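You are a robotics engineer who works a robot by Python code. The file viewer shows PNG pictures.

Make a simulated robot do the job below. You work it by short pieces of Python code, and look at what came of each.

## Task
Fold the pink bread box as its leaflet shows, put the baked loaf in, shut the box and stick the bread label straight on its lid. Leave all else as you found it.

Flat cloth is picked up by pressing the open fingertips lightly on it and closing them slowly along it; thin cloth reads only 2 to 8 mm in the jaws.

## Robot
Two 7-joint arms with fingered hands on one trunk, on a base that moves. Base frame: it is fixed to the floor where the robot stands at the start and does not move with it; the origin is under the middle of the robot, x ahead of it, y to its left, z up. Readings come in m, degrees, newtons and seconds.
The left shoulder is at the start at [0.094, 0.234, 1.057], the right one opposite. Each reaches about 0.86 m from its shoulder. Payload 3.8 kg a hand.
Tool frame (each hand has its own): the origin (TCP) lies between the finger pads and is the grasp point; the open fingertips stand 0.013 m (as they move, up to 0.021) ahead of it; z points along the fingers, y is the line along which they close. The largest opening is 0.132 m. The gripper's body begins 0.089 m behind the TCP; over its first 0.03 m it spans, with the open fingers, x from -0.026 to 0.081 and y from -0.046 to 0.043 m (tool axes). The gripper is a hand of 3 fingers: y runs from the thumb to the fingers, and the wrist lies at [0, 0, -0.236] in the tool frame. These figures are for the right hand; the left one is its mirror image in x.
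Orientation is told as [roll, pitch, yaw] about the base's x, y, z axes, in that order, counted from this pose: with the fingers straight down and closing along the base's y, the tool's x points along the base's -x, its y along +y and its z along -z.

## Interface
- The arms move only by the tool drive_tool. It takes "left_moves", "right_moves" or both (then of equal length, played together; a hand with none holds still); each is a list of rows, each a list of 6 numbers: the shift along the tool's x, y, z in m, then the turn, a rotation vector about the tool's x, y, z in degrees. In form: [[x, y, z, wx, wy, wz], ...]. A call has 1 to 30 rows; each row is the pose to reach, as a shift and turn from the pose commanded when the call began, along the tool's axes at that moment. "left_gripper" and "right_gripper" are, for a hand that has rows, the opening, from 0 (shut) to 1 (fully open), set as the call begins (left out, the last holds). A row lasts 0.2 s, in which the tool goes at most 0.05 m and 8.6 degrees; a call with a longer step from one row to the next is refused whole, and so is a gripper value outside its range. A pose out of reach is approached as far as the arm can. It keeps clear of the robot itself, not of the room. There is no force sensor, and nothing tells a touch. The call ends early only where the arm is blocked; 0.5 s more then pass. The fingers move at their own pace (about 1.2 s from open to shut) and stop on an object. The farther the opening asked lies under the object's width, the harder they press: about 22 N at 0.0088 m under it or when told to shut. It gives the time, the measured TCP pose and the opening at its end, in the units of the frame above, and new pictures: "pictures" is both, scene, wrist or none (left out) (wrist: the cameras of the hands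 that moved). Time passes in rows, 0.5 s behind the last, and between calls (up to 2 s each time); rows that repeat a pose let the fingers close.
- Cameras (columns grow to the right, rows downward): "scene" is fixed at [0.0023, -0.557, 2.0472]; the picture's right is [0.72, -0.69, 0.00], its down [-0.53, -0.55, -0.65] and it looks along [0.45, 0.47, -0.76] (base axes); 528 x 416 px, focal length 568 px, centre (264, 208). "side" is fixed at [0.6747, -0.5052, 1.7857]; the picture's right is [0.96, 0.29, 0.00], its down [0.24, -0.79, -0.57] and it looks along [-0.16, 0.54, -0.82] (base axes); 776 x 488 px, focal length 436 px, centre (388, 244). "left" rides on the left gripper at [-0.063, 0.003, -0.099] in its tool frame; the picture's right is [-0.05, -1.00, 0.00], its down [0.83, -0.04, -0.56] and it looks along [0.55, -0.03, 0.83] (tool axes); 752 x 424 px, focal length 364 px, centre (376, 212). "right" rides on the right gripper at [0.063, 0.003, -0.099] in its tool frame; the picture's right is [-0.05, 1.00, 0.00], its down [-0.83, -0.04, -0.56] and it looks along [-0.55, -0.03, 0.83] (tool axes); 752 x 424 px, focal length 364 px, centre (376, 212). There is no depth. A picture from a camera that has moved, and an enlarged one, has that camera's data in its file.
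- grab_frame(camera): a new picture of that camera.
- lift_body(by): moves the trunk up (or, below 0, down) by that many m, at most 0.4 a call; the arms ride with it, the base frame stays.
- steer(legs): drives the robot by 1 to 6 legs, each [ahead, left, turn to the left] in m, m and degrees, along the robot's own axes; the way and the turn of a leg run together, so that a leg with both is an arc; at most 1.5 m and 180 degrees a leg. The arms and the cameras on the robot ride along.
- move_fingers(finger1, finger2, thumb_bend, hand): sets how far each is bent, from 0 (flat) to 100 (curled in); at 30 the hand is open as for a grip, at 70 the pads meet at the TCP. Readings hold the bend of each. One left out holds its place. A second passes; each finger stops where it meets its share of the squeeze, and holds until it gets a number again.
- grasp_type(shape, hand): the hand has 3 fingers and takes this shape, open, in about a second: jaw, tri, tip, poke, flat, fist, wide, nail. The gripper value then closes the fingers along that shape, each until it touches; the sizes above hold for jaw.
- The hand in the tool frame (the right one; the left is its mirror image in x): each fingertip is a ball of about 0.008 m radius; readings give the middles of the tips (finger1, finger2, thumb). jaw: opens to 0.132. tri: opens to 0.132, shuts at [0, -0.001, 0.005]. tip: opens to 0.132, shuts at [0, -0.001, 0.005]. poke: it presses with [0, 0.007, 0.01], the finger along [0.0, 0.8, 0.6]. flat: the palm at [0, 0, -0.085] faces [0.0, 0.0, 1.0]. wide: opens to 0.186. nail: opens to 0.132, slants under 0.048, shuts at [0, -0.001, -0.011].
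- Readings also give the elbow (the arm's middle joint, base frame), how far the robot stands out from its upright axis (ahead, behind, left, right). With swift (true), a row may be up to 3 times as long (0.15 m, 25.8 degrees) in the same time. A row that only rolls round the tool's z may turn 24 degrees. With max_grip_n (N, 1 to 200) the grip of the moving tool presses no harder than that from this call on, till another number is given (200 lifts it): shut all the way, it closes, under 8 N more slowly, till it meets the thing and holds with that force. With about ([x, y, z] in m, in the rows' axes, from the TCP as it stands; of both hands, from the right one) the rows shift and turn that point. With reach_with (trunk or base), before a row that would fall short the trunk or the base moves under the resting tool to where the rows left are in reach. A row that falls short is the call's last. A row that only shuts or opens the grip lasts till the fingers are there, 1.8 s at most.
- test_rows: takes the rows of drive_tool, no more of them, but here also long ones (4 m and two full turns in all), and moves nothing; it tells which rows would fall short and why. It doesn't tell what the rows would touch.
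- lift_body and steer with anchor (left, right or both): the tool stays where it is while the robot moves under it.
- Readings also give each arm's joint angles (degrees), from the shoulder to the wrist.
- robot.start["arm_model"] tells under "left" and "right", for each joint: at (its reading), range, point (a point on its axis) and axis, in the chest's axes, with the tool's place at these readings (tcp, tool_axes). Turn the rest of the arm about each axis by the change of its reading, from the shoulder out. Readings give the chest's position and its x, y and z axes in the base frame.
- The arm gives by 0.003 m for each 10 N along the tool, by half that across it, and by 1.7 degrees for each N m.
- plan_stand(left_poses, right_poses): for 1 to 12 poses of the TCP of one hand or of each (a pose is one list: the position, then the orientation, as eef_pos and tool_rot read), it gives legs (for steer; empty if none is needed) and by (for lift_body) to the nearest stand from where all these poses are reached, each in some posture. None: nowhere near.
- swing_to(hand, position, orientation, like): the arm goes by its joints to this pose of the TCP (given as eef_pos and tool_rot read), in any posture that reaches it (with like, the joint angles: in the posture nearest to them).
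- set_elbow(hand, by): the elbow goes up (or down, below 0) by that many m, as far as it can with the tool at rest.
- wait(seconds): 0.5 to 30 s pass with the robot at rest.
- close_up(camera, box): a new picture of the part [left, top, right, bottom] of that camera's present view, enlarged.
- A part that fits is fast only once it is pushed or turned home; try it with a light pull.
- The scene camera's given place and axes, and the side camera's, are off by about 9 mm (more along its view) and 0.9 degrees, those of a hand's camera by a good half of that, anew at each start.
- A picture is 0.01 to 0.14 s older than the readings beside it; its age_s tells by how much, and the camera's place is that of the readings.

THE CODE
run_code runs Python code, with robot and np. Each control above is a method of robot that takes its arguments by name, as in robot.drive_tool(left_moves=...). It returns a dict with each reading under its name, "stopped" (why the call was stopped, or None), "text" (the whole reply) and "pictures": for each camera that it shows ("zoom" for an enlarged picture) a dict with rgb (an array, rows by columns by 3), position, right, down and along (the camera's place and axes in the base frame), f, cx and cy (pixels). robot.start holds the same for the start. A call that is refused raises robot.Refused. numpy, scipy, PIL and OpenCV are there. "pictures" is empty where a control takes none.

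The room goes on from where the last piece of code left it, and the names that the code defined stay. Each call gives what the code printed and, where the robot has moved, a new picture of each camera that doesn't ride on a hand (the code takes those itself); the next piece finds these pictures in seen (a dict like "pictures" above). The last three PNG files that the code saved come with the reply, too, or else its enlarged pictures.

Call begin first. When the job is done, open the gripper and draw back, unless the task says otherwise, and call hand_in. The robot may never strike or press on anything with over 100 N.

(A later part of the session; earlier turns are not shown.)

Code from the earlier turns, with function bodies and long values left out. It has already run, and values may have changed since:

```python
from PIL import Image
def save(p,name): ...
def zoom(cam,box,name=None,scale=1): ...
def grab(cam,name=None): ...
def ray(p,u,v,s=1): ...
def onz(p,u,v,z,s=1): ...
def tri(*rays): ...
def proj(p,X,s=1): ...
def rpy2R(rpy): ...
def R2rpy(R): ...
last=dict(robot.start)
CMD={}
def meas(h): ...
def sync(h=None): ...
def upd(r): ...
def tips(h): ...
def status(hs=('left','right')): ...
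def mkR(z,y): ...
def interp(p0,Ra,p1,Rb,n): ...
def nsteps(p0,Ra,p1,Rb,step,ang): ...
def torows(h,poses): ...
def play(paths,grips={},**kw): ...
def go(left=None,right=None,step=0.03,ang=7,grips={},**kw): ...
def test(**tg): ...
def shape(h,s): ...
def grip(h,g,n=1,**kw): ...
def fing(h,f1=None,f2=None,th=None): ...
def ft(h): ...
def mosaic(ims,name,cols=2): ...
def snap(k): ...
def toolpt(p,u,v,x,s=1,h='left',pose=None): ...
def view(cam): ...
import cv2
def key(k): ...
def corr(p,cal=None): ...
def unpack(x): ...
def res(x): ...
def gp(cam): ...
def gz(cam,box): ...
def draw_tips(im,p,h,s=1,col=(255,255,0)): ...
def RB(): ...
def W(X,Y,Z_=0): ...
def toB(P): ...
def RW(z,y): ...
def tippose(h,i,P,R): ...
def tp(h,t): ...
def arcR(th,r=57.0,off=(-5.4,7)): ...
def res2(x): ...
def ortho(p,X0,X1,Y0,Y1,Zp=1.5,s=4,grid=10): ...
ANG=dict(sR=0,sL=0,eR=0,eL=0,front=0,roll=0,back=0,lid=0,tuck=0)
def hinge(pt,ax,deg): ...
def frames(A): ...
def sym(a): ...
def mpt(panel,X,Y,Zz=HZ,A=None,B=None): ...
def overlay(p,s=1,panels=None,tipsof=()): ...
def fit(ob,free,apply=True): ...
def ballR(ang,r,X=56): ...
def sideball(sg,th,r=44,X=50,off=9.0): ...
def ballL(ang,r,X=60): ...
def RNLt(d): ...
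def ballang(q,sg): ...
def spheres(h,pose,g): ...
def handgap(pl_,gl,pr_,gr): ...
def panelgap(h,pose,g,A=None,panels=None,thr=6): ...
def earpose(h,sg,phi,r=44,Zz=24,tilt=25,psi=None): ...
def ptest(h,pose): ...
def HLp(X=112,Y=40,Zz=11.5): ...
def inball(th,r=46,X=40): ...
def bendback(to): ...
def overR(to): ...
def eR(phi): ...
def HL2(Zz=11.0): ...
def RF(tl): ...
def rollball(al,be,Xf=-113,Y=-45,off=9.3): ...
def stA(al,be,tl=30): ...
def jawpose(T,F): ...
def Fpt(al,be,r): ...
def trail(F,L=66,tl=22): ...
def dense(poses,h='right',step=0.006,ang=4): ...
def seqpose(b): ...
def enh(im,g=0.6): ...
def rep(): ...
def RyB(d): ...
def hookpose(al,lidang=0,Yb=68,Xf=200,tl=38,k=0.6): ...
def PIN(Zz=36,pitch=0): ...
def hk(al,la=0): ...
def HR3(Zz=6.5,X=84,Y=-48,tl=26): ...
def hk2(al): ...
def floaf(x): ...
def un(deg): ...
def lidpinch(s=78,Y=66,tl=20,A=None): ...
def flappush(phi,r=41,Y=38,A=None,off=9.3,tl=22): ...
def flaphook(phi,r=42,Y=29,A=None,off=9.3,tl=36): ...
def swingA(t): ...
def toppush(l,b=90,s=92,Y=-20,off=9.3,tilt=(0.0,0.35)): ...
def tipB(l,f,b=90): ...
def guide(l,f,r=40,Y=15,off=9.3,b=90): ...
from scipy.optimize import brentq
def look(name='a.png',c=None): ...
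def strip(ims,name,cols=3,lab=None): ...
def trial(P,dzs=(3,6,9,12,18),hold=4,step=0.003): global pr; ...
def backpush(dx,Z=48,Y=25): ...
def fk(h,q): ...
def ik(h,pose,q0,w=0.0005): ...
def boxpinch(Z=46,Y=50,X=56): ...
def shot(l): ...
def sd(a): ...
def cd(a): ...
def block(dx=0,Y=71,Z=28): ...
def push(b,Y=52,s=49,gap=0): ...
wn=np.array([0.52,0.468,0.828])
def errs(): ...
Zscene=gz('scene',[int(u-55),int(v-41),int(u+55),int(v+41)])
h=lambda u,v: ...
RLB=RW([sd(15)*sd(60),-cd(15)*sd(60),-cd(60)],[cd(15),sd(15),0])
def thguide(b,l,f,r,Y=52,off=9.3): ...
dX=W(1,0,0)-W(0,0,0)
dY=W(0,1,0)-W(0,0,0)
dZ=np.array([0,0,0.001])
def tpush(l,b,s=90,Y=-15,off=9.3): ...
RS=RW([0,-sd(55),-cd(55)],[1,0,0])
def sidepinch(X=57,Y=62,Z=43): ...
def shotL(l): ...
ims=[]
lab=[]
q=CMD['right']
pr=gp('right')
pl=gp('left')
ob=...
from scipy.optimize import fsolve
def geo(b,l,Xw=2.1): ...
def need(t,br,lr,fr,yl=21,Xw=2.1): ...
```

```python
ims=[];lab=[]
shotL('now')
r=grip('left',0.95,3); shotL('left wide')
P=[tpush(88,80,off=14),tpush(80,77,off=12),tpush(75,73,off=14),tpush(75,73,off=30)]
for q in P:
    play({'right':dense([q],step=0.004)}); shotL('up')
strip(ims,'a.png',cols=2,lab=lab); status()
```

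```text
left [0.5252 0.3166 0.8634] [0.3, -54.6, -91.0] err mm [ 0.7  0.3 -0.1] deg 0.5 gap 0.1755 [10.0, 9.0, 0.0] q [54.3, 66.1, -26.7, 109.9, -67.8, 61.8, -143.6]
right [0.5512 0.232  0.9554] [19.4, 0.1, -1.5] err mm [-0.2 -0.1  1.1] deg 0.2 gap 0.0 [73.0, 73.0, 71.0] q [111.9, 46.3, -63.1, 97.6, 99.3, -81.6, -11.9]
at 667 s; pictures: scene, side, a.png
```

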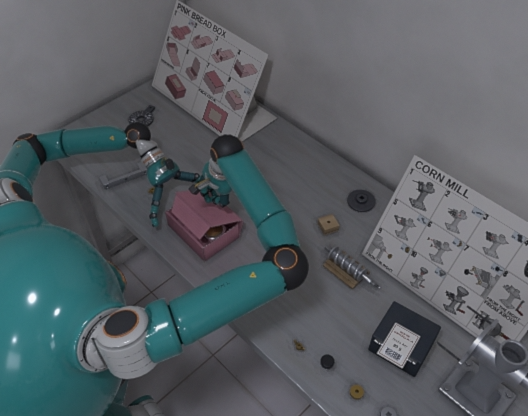

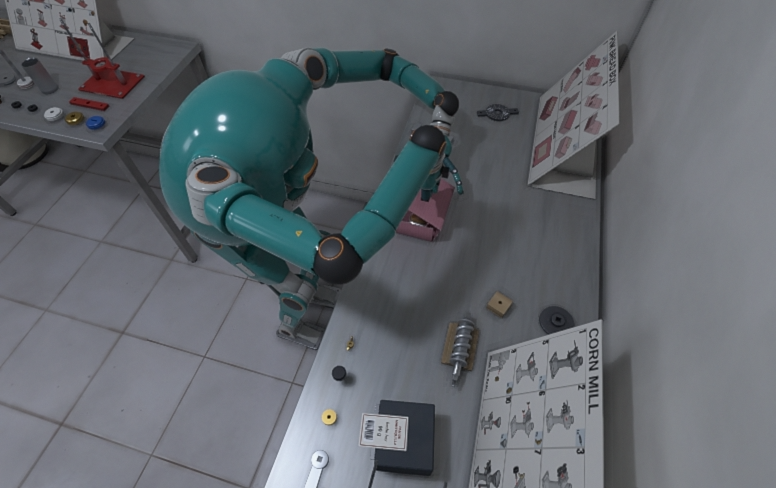

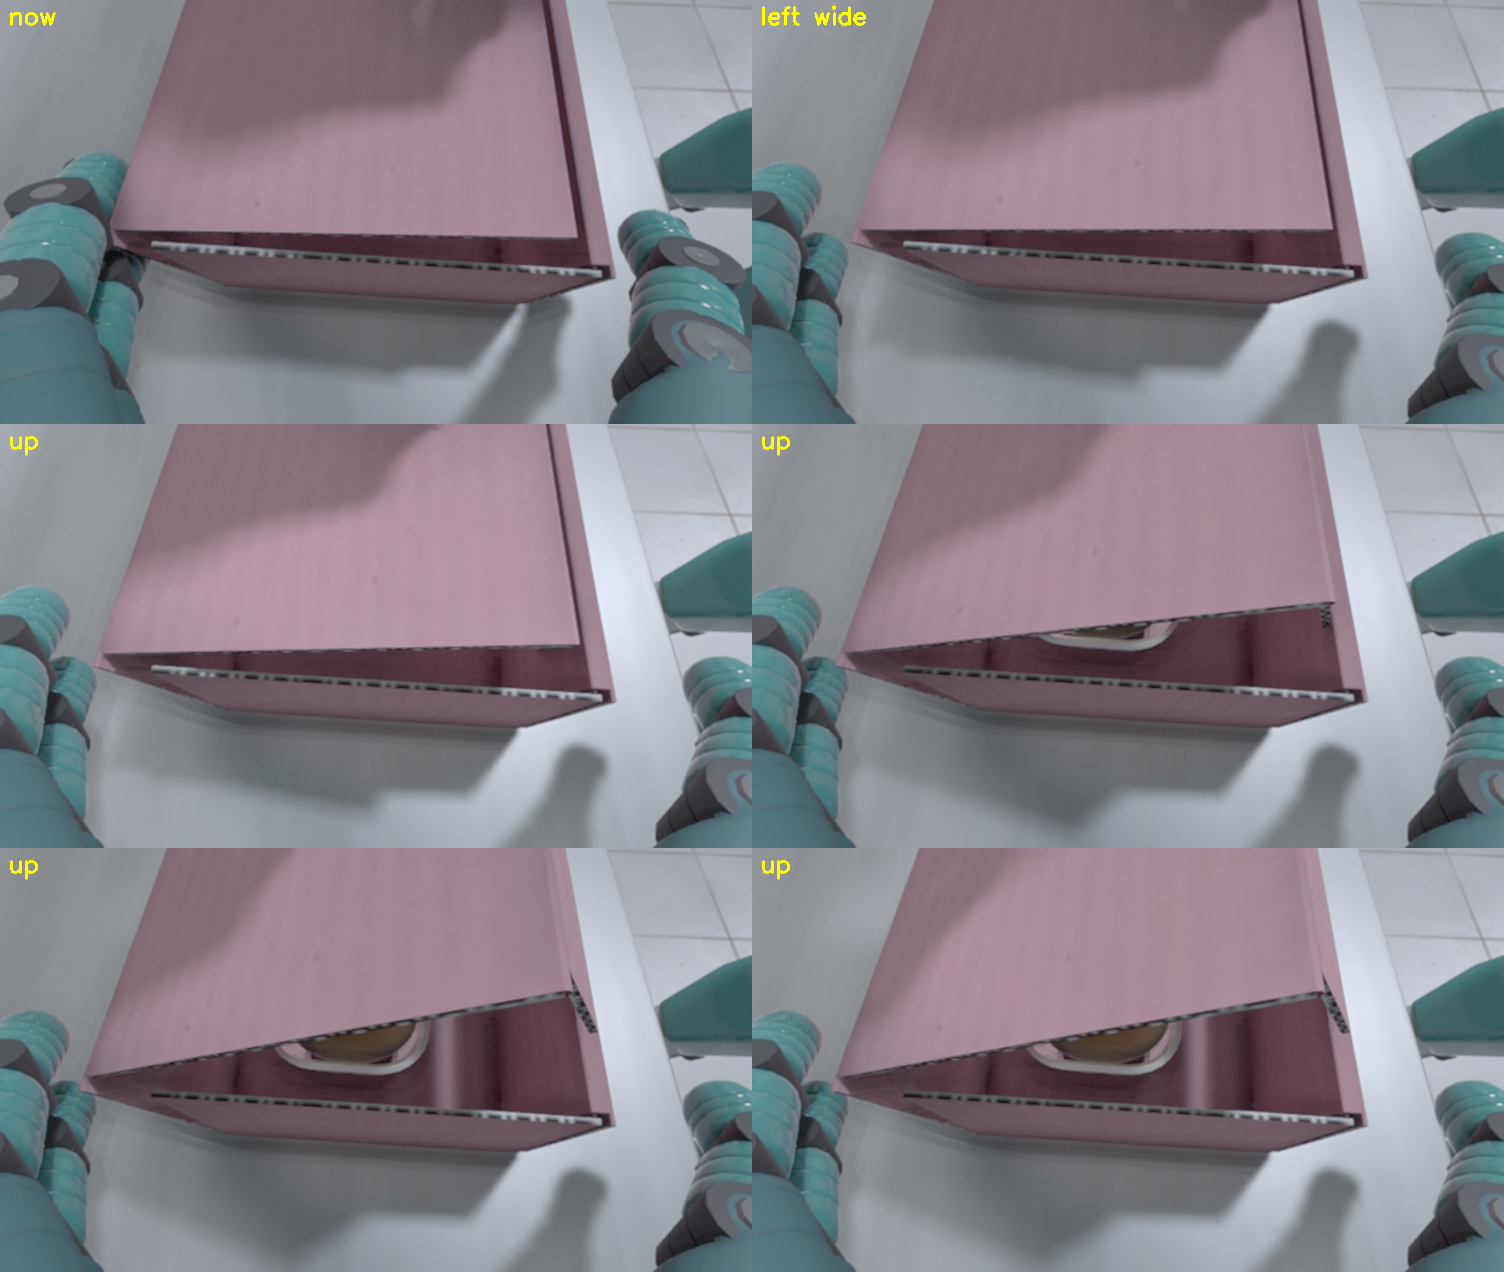

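```python
RS2=RW([0,-sd(62),-cd(62)],[1,0,0])
def lowpinch(X=58,Y=76,Z=32): return (W(X,Y,Z),RS2)
print(panelgap('left',lowpinch(),0.95,dict(ANG,back=90,lid=85,tuck=48),thr=12)); P_,r_,N=spheres('left',lowpinch(),1.0); print((np.linalg.norm(P_-wn,axis=1)-r_).min(),(P_[:,2]-r_).min())
go(left=lowpinch(62),step=0.006); status()
def meas2(c=None):
    global Zscene,pl
    c=W(60,0,70) if c is None else c
    p=gp('scene'); u,v=proj(p,c); Zscene=gz('scene',[int(u-55),int(v-41),int(u+55),int(v+41)]); pl=gp('left')
    Image.fromarray(cv2.resize(enh(Zscene['rgb']),None,fx=2,fy=2,interpolation=cv2.INTER_CUBIC)).save('a.png')
    Image.fromarray(cv2.resize(enh(pl['rgb']),None,fx=2,fy=2,interpolation=cv2.INTER_CUBIC)).save('b.png')
meas2()
```

```text
{'front': (-1.2, 'th0'), 'roll': (3.8, 'th0'), 'back': (4.8, 'f10'), 'lid': (9.3, 'f11'), 'tuck': (10.6, 'th0'), 'sL': (1.0, 'th0'), 'eL': (1.0, 'th0'), 'table': (10.6, 'f20')}
0.04249462260653135 0.8310572710717635
left [0.5344 0.3292 0.8518] [0.3, -61.9, -92.0] err mm [ 1.8  1.9 -0.7] deg 0.2 gap 0.1756 [10.0, 9.0, 0.0] q [49.5, 62.5, -23.1, 103.2, -61.1, 63.6, -155.2]
right [0.551  0.2321 0.955 ] [19.5, 0.2, -1.3] err mm [-0.4  0.   0.7] deg 0.4 gap 0.0 [73.0, 73.0, 71.0] q [111.9, 46.3, -63.1, 97.6, 99.3, -81.5, -11.9]
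at 668 s; pictures: scene, side, a.png, b.png
```

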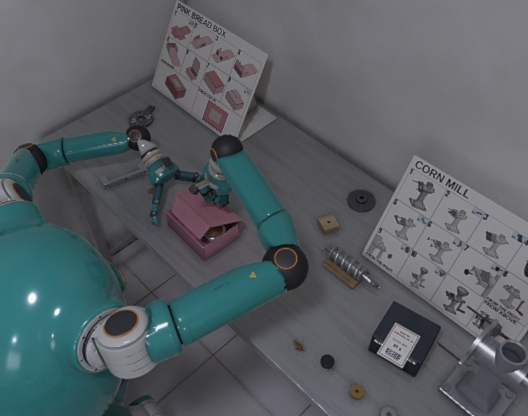

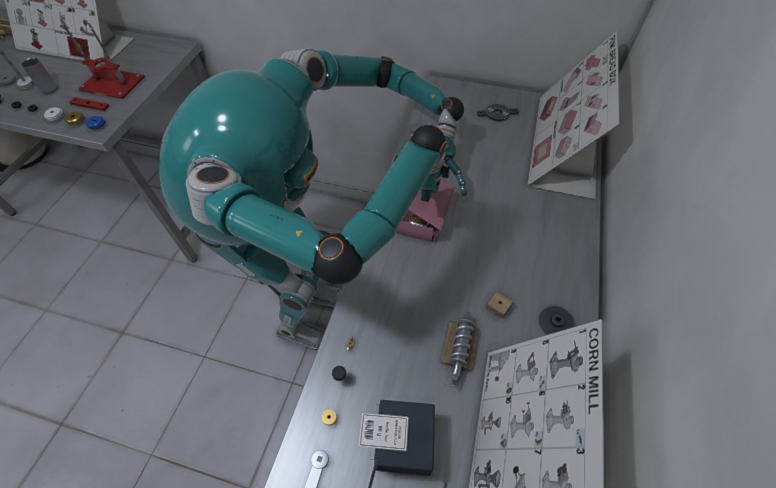

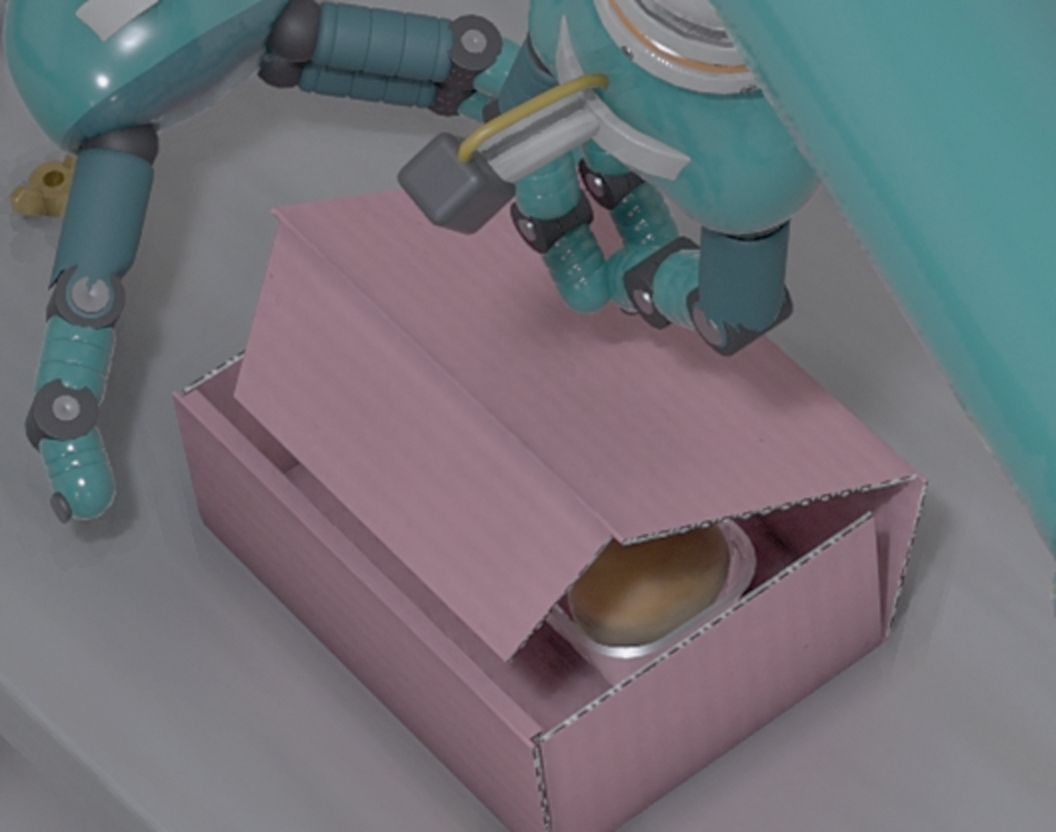

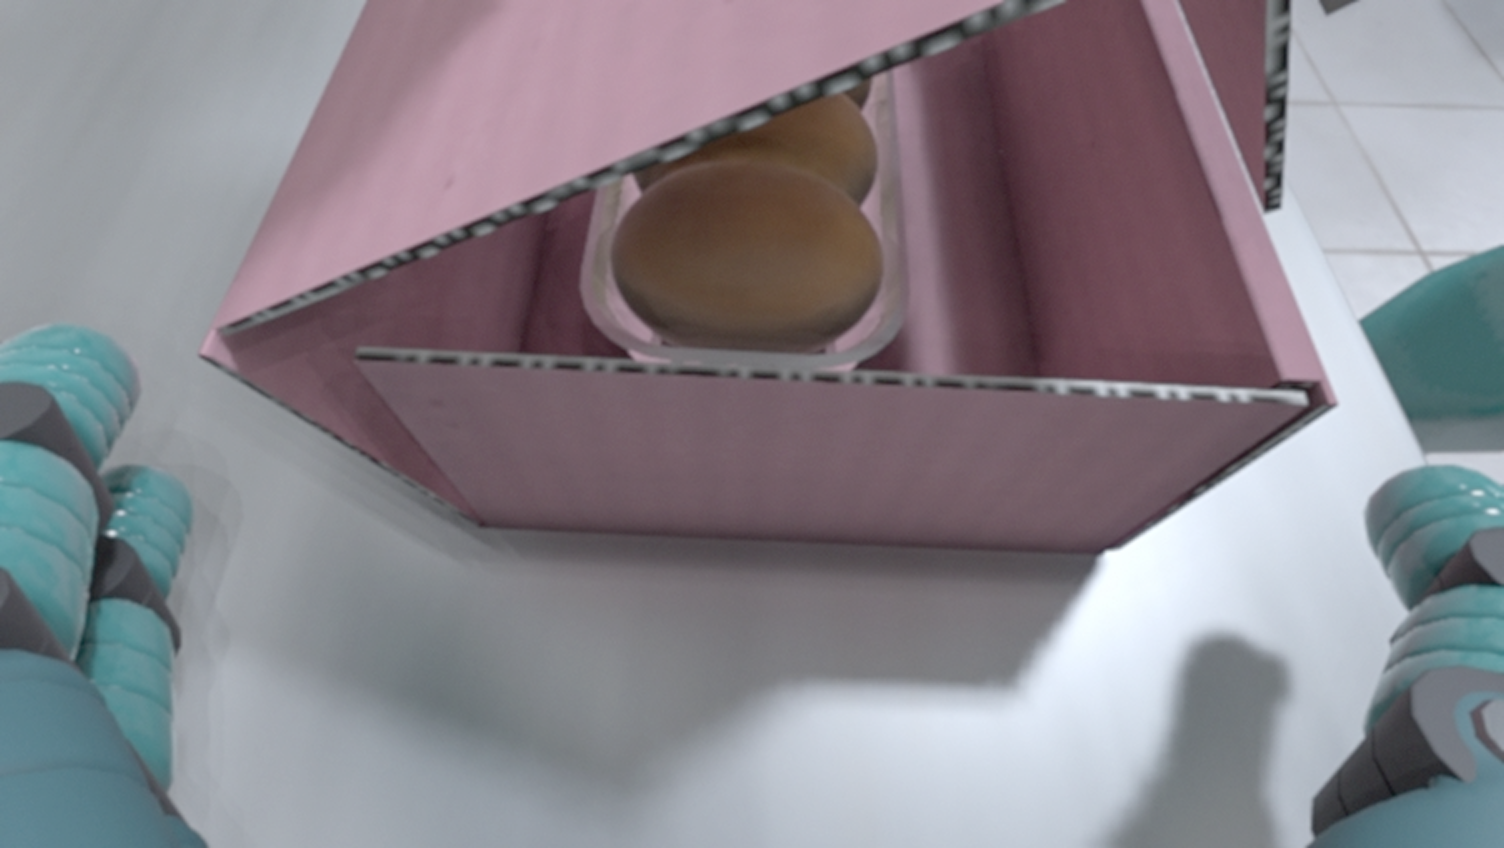

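```python
ob=[(Zscene,('lid',286,77.5),h(273,211)),(Zscene,('lid',286,-77.5),h(623,543)),(Zscene,('lid',174,-77.5),h(916,479)),(Zscene,('back',174,-81),h(926,483)),
(Zscene,('tuck',337,61.3),h(235,398)),(Zscene,('tuck',337,-61.3),h(508,660)),(Zscene,('front',-62.5,82),h(174,395)),(Zscene,('back',114.5,-81),h(888,632)),
(pl,('back',174,81),h(202,353)),(pl,('back',114.5,81),h(480,525)),(pl,('front',-62.5,82),h(1333,403)),(pl,('tuck',337,61.3),h(1273,209))]
fit(ob,['x','y','yaw','back','lid','tuck'])
print(tipB(ANG['lid'],ANG['tuck'],ANG['back']))
go(left=lowpinch(56.5),step=0.002)
ims=[];lab=[]
for g in (0.76,0.70,0.655):
    r=grip('left',g,3); print(last['left_finger_gap'],last['left_fingertips']); shotL(g)
ims.append(gp('right')['rgb']); lab.append('r')
strip(ims,'a.png',cols=2,lab=lab)
```

```text
{'x': 470.2, 'y': 252.8, 'yaw': -1.7, 'back': 73.8, 'lid': 77.9, 'tuck': 82.9} res mm [-0.1 -0.  -0.2 -0.1  0.5 -1.5  0.  -0.6  1.1 -0.4  0.2  0.4  1.7 -1.4 -0.   1.7  1.1 -0.1  1.1  0.3  0.2  0.4  1.   0.8]
[ 2.9421  0.     69.4683]
0.1415 [[-0.0115, 0.0792, 0.0024], [0.012, 0.0791, 0.003], [-0.0001, -0.0803, 0.001]]
0.1261 [[-0.012, 0.0702, 0.006], [0.0119, 0.069, 0.0062], [-0.0008, -0.0708, 0.005]]
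0.121 [[-0.0127, 0.067, 0.0057], [0.0121, 0.0668, 0.0057], [0.0005, -0.0682, 0.0056]]
at 674 s; pictures: scene, side, a.png
```

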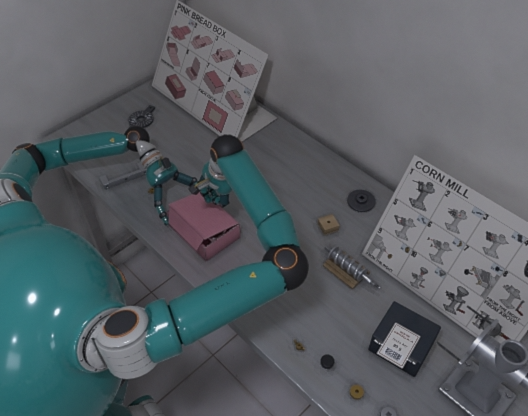

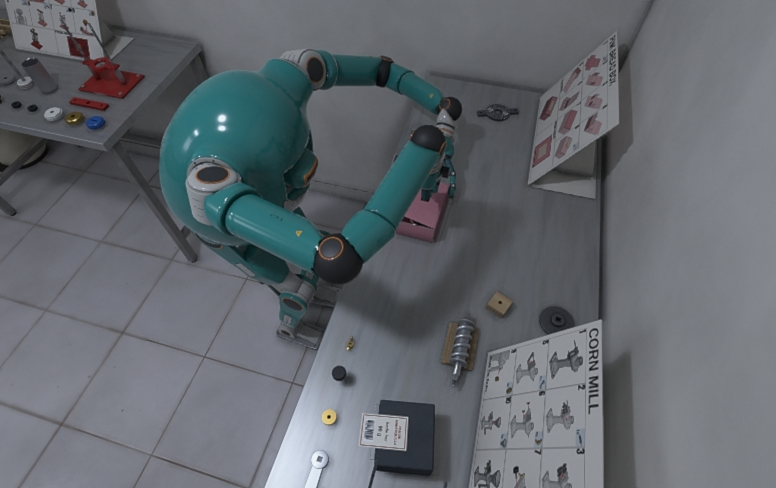

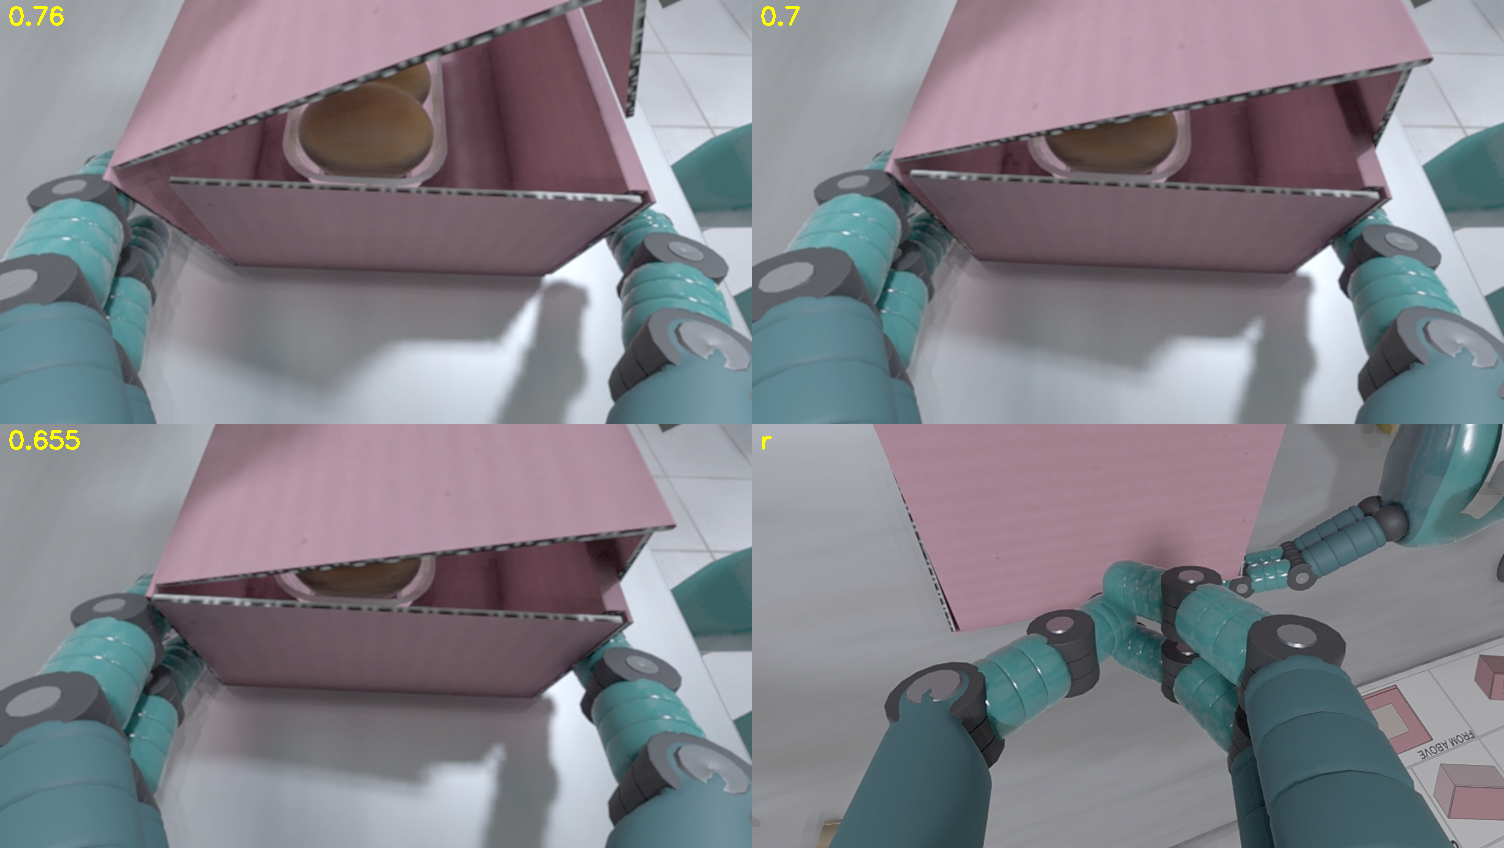

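```python
pl=gp('left')
ob=[(pl,('back',174,81),(147,170)),(pl,('back',114.5,81),(220,259)),(pl,('front',-62.5,82),(634,197)),(pl,('front',-4,82),(540,272)),(pl,('lid',286,77.5),(675,101))]
fit(ob,['x','y','yaw','back','lid'])
P=[tpush(77,89,off=22),tpush(77,89),tpush(80,90),tpush(83,90),tpush(85,90)]
play({'right':dense(P[:1],step=0.01)}); play({'right':dense(P[1:],step=0.002)}); status()
meas2(W(30,0,60))
```

```text
{'x': 473.0, 'y': 249.4, 'yaw': -1.2, 'back': 90.5, 'lid': 76.2} res mm [ 0.1  0.1  2.3  0.5  0.  -0.2 -2.4  0.7 -0.1 -0.1]
left [0.5296 0.3292 0.854 ] [0.3, -61.8, -92.1] err mm [0.7 2.1 1.5] deg 0.4 gap 0.1207 [34.0, 34.0, 33.0] q [48.9, 62.9, -22.9, 104.4, -61.2, 63.1, -154.7]
right [0.5115 0.2294 0.9004] [19.6, 0.2, -1.4] err mm [ 1.3 -0.6 -0.5] deg 0.4 gap 0.0 [73.0, 73.0, 72.0] q [106.2, 47.7, -65.2, 108.7, 93.0, -76.8, -4.6]
at 679 s; pictures: scene, side, a.png, b.png
```

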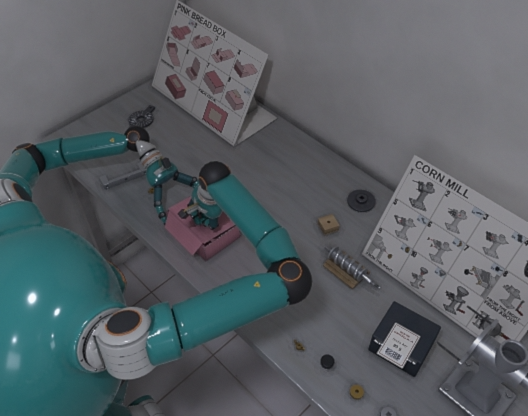

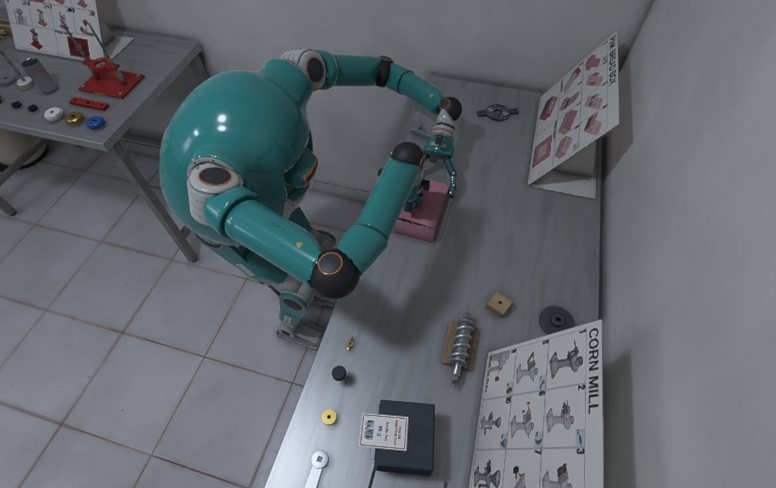

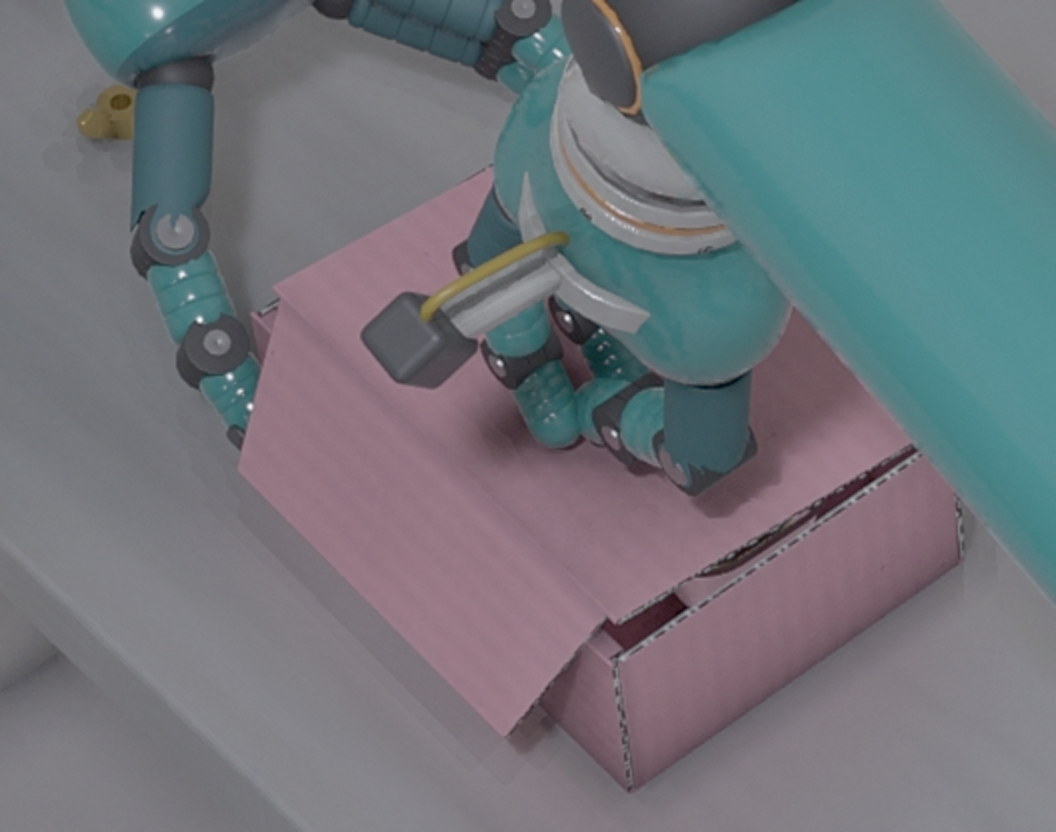

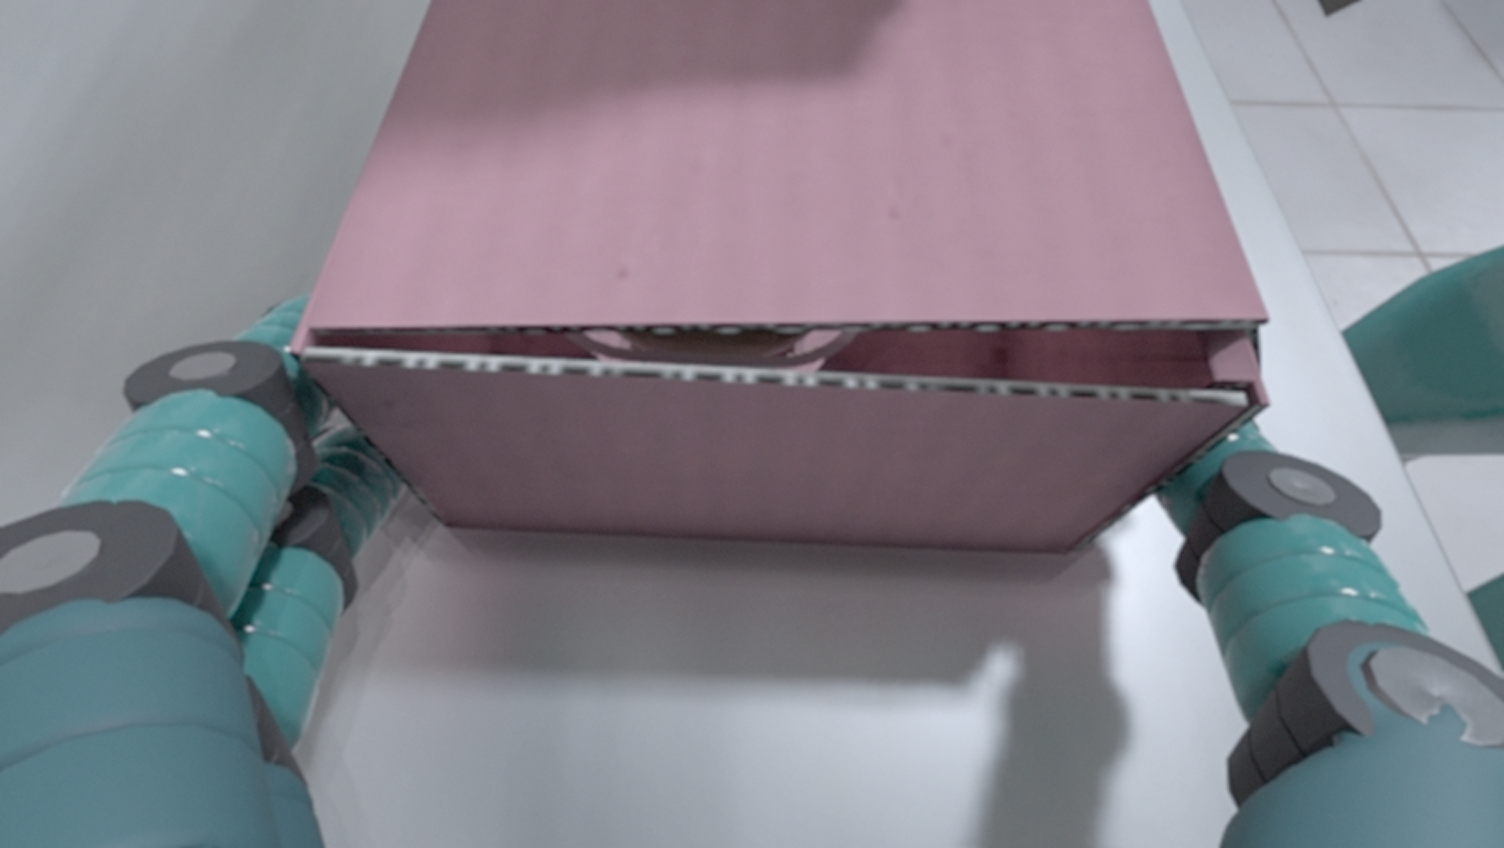

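```python
ob=[(Zscene,('lid',286,77.5),h(273,288)),(Zscene,('lid',286,-77.5),h(617,623)),
(Zscene,('tuck',337,61.3),h(238,468)),(Zscene,('tuck',337,-61.3),h(508,735)),(Zscene,('front',-62.5,82),h(252,316)),(Zscene,('back',114.5,-81),h(961,560)),(Zscene,('front',-4,-82),h(629,788)),
(pl,('back',174,81),h(294,350)),(pl,('back',114.5,81),h(445,524)),(pl,('front',-62.5,82),h(1266,403)),(pl,('lid',286,77.5),h(1264,324))]
fit(ob,['x','y','yaw','back','lid','tuck'])
def release_lid():
    play({'right':dense([tpush(80,90),tpush(76,88,off=14)],step=0.003)})
    play({'right':dense([tpush(76,74,off=32)],step=0.012)})
    grip('left',0.72,3); grip('left',0.85,3)
release_lid(); meas2()
```

```text
{'x': 472.2, 'y': 251.9, 'yaw': -1.8, 'back': 91.1, 'lid': 84.3, 'tuck': 58.2} res mm [ 1.1 -0.4  0.1 -0.3  1.   0.3 -0.9  0.5  0.9 -1.4  0.5 -0.1  0.9  1.2  0.2  0.1  0.9  0.6  0.9  0.9  0.8  0.5]
at 685 s; pictures: scene, side, a.png, b.png
```

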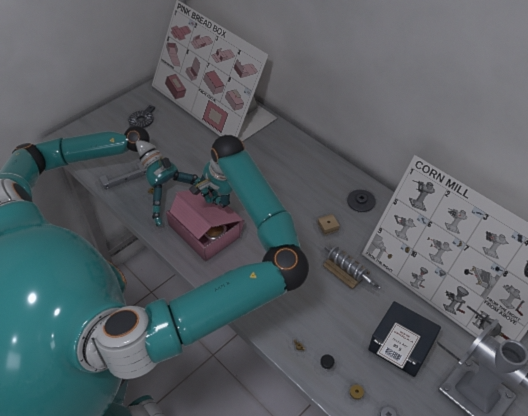

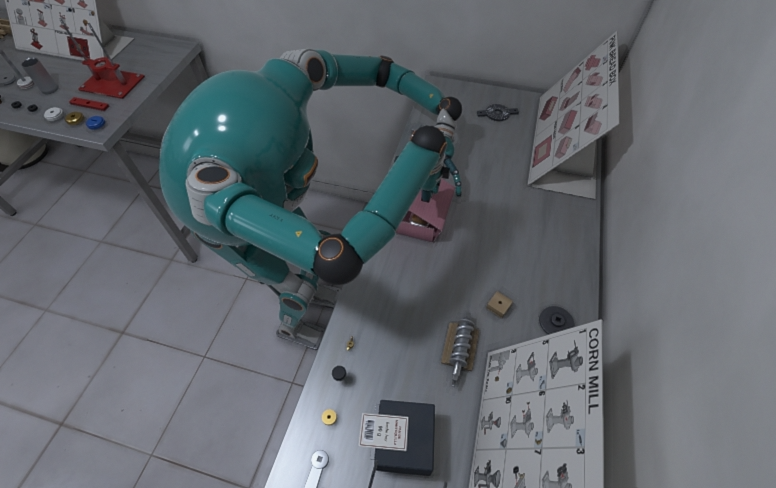

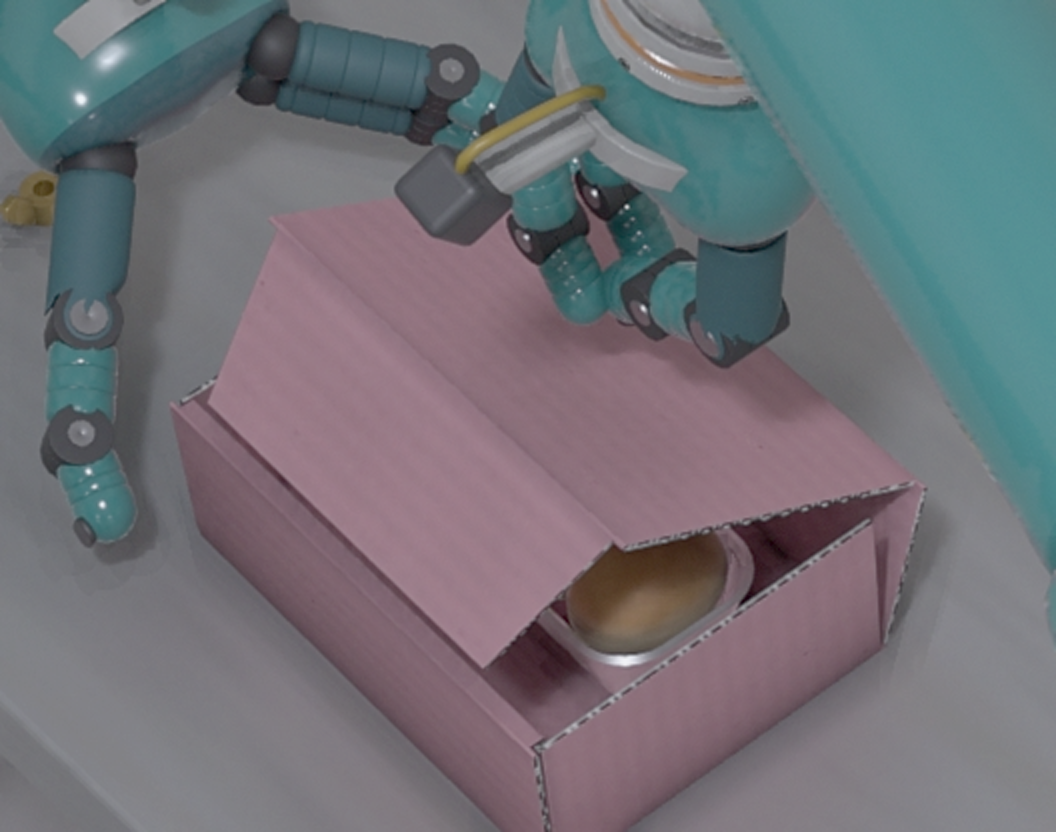

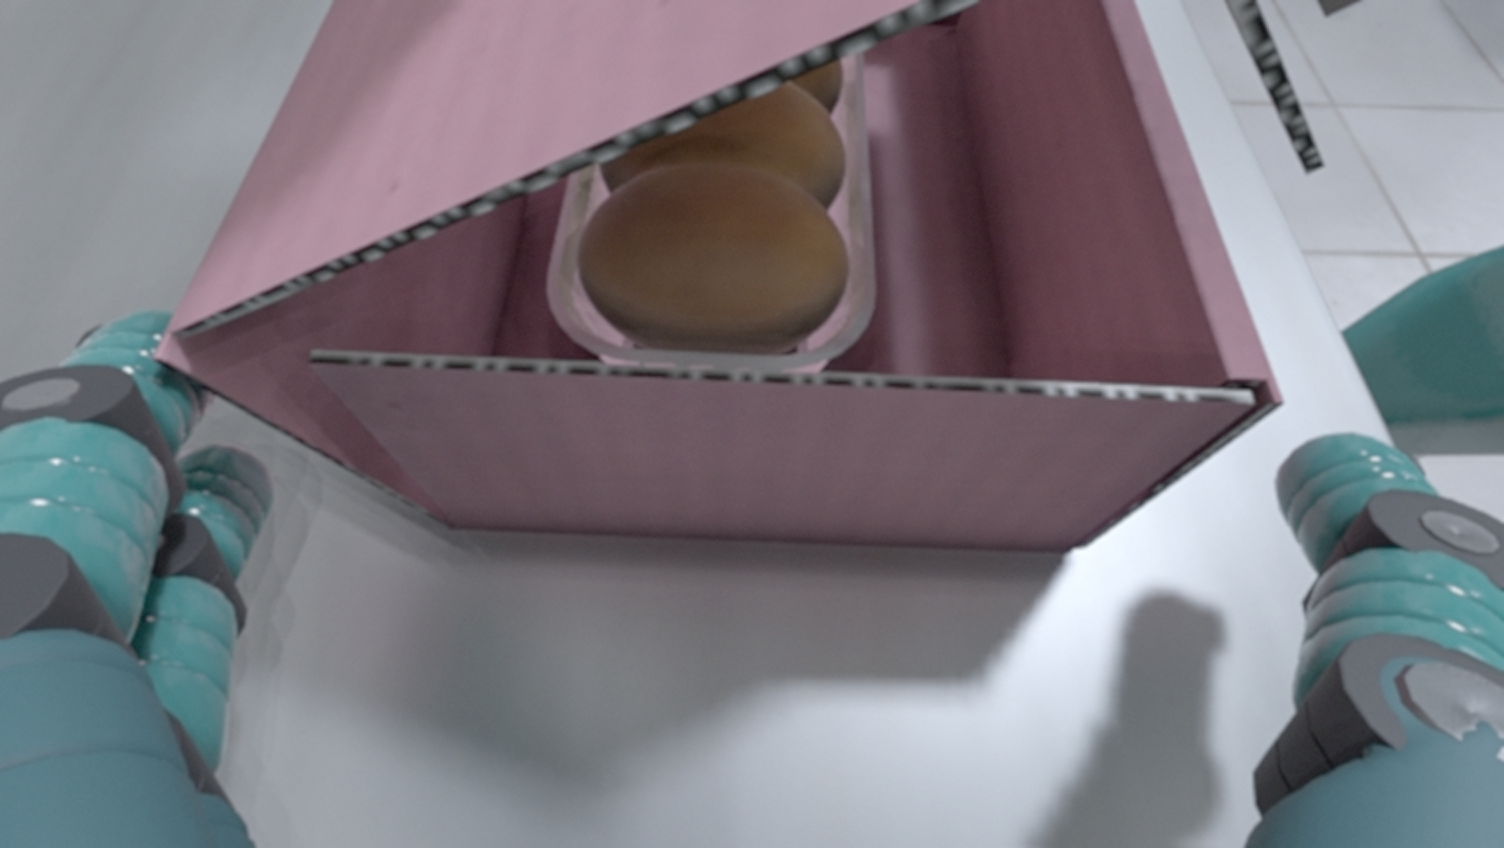

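```python
ob=[(Zscene,('lid',286,77.5),h(271,219)),(Zscene,('lid',286,-77.5),h(622,548)),(Zscene,('lid',174,-77.5),h(914,485)),(Zscene,('back',174,-81),h(925,489)),
(Zscene,('tuck',337,61.3),h(208,404)),(Zscene,('tuck',337,-61.3),h(484,668)),(Zscene,('front',-62.5,82),h(170,405)),(Zscene,('back',114.5,-81),h(887,640)),
(pl,('back',174,81),h(157,357)),(pl,('back',114.5,81),h(450,526)),(pl,('front',-62.5,82),h(1279,402)),(pl,('tuck',337,61.3),h(1315,169))]
fit(ob,['x','y','yaw','back','lid','tuck'])
print(tipB(ANG['lid'],ANG['tuck'],ANG['back']))
for br,lr,fr in ((73.8,77.9,ANG['tuck']),(73.8,77.9,76),(73.8,74,76),(73.8,74,ANG['tuck'])):
    print((br,lr,fr),[(t,)+tuple(map(float,need(t,br,lr,fr,yl=18))) for t in (-4,-2,0,2,4,8,12)])
```

```text
{'x': 471.8, 'y': 251.4, 'yaw': -1.4, 'back': 73.7, 'lid': 77.6, 'tuck': 72.2} res mm [-0.2 -0.1  0.2  0.1  0.5 -1.2 -0.3 -0.3  1.2 -0.1  0.2  0.1  1.9 -1.3 -0.4  1.5  0.8 -0.   1.   0.4  0.2  0.5  1.1  0.7]
[-4.0227 -0.     76.4563]
(73.8, 77.9, np.float64(72.24111939954075)) [(-4, 84.4, 0.82), (-2, 83.3, 0.68), (0, 82.3, 0.58), (2, 81.3, 0.52), (4, 80.3, 0.48), (8, 78.1, 0.43), (12, 76.1, 0.4)]
(73.8, 77.9, 76) [(-4, 86.3, 1.3), (-2, 85.2, 1.02), (0, 84.1, 0.85), (2, 82.9, 0.75), (4, 81.7, 0.67), (8, 79.4, 0.58), (12, 77.4, 0.52)]
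(73.8, 74, 76) [(-4, 86.3, 1.3), (-2, 85.2, 1.02), (0, 84.1, 0.85), (2, 83.2, 0.73), (4, 82.3, 0.66), (8, 80.6, 0.58), (12, 78.6, 0.55)]
(73.8, 74, np.float64(72.24111939954075)) [(-4, 84.4, 0.82), (-2, 83.3, 0.68), (0, 82.3, 0.58), (2, 81.3, 0.52), (4, 80.5, 0.48), (8, 79.0, 0.45), (12, 77.3, 0.44)]
at 685 s; pictures: none, as the robot has not moved
```

```python
def insert_flap():
    global RLB,dX,dY
    dX=W(1,0,0)-W(0,0,0); dY=W(0,1,0)-W(0,0,0)
    RLB=RW([sd(15)*sd(60),-cd(15)*sd(60),-cd(60)],[cd(15),sd(15),0])
    G=[]
    for b,l,r in ((73,77,41),(74,78,39),(75,79.5,35),(76,81,31),(77,83,26)):
        G.append((b,l,brentq(lambda f:tipB(l,f,b)[0]-6.5,60,130),r))
    g0=thguide(*G[0])
    go(left=(CMD['left'][0]+dY*45+dZ*15,None),step=0.01)
    shape('left','jaw'); grip('left',1.0,20)
    LP=[(g0[0]-dX*26+dY*45,RLB),(g0[0]-dX*26,RLB),(g0[0]-dX*14,RLB)]
    for q in dense(LP,'left',0.015,6): print(panelgap('left',q,1.0,thr=3),end=' ')
    play({'left':dense(LP,'left',0.01,6)}); play({'right':dense([tpush(77,73,off=14)],'right',0.008,6)})
    for g in G:
        play({'left':dense([thguide(*g)],'left',0.003,6),'right':dense([tpush(g[1],g[0])],'right',0.003,6)})
        if g in (G[1],G[2],G[4]): shotL(g[:2])
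    ims.append(gp('right')['rgb']); lab.append('r'); status()
ims=[];lab=[]
insert_flap()
strip(ims,'a.png',cols=2,lab=lab)
```

```text
{} {} {} {} {} {} {'tuck': (0.3, 'th0')} left [0.5513 0.3245 0.8973] [-0.2, -59.6, -76.6] err mm [ 0.6  0.2 -0.6] deg 0.6 gap 0.1319 [30.0, 29.0, 24.0] q [50.8, 71.4, -23.3, 115.3, -69.3, 48.5, -132.2]
right [0.5303 0.2315 0.9208] [19.4, 0.1, -1.4] err mm [ 0.5  0.2 -0.9] deg 0.2 gap 0.0 [73.0, 73.0, 72.0] q [108.6, 47.1, -64.2, 104.1, 95.7, -78.7, -7.7]
at 700 s; pictures: scene, side, a.png
```

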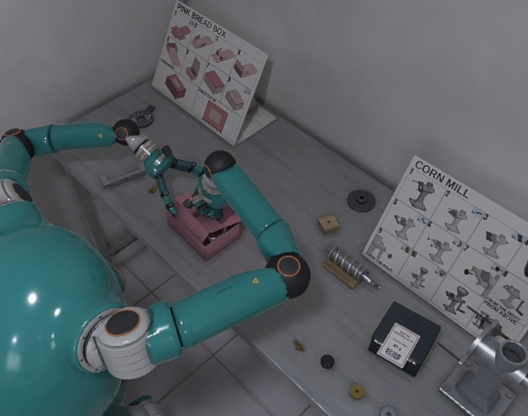

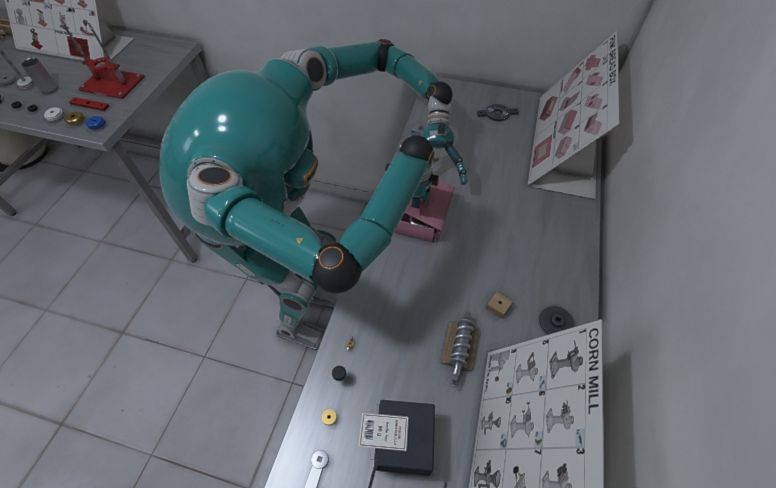

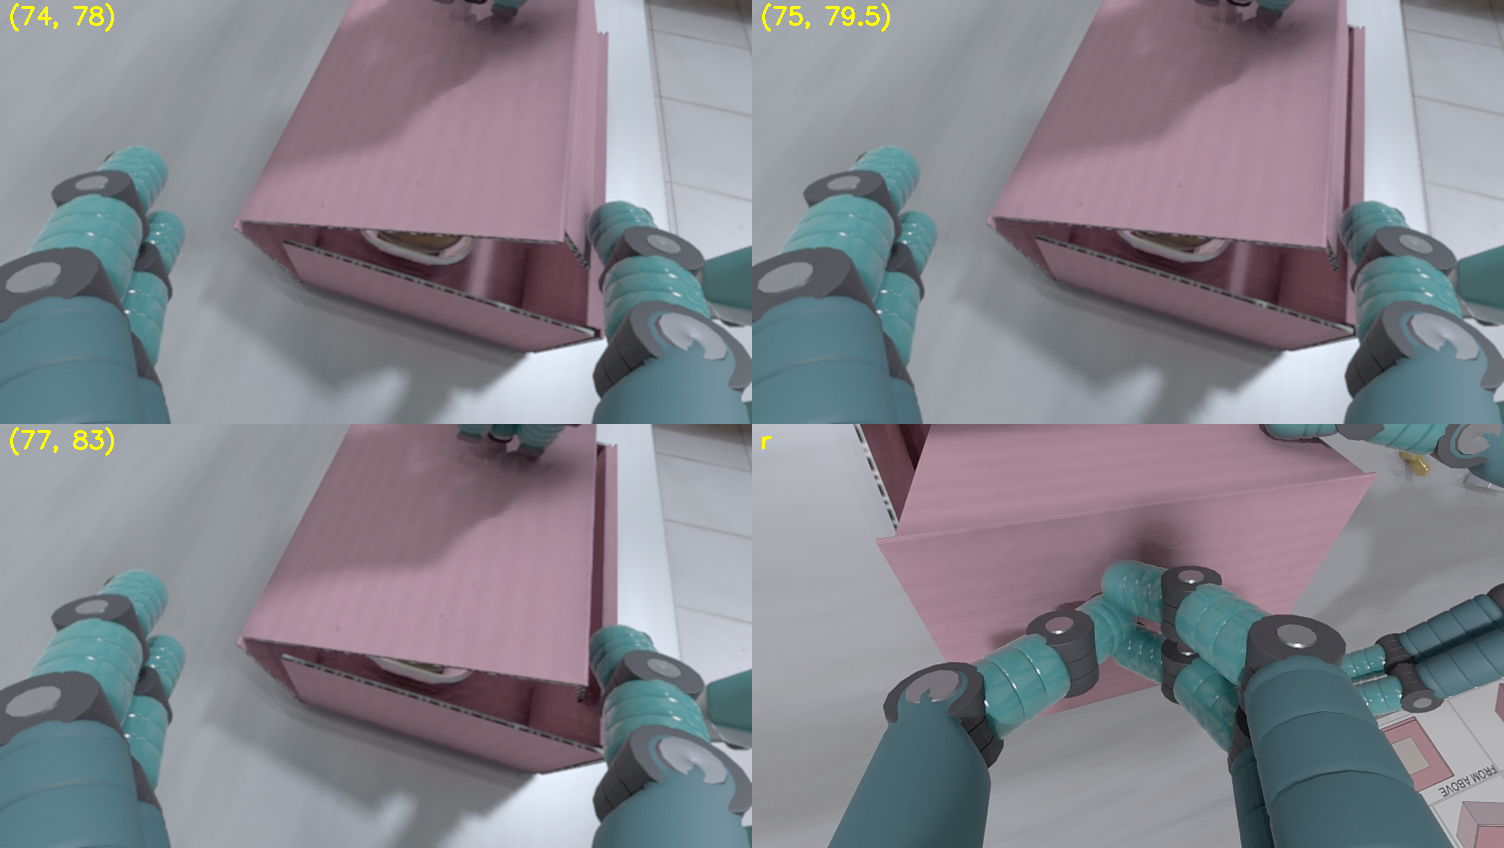

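```python
def set_pinch():
    global RS
    pL=CMD['left'][0].copy()
    go(left=(pL-dX*18+dY*5,None),step=0.005)
    play({'right':dense([tpush(86,79),tpush(88,82)],'right',0.003,6)})
    RS=RW([0,-sd(55),-cd(55)],[1,0,0])
    go(left=sidepinch(61,125,95),step=0.012)
    shape('left','wide'); grip('left',0.86,3)
    go(left=sidepinch(61),step=0.008)
set_pinch()
ims=[];lab=[]; shotL('before')
r=go(left=sidepinch(57.5),step=0.002)
r=grip('left',0.675,3); print(last['left_finger_gap'],last['left_fingertips']); shotL('pinch')
play({'right':dense([tpush(87,89.5),tpush(89,90),tpush(90.7,90)],'right',0.0015,6)+[tpush(90.7,90)]*2}); print(errs()); shotL('90.7')
r=grip('left',0.86,3); shotL('open')
q=CMD['right']
for dz in (8,20):
    go(right=(q[0]+[0,0,dz/1000],None),step=0.002); shotL(dz)
strip(ims,'a.png',cols=2,lab=lab); pr=gp('right'); save(pr,'b.png')
```

```text
0.1264 [[-0.0129, 0.0674, 0.0059], [0.0116, 0.0694, 0.0063], [0.0007, -0.0682, 0.0059]]
([array([0.3, 0.7, 0.1]), array([0.5, 0.6, 0.1])], [-0.0002, -0.0739, 0.0037], [0.012, 0.0017, 0.0035])
at 719 s; pictures: scene, side, a.png, b.png
```

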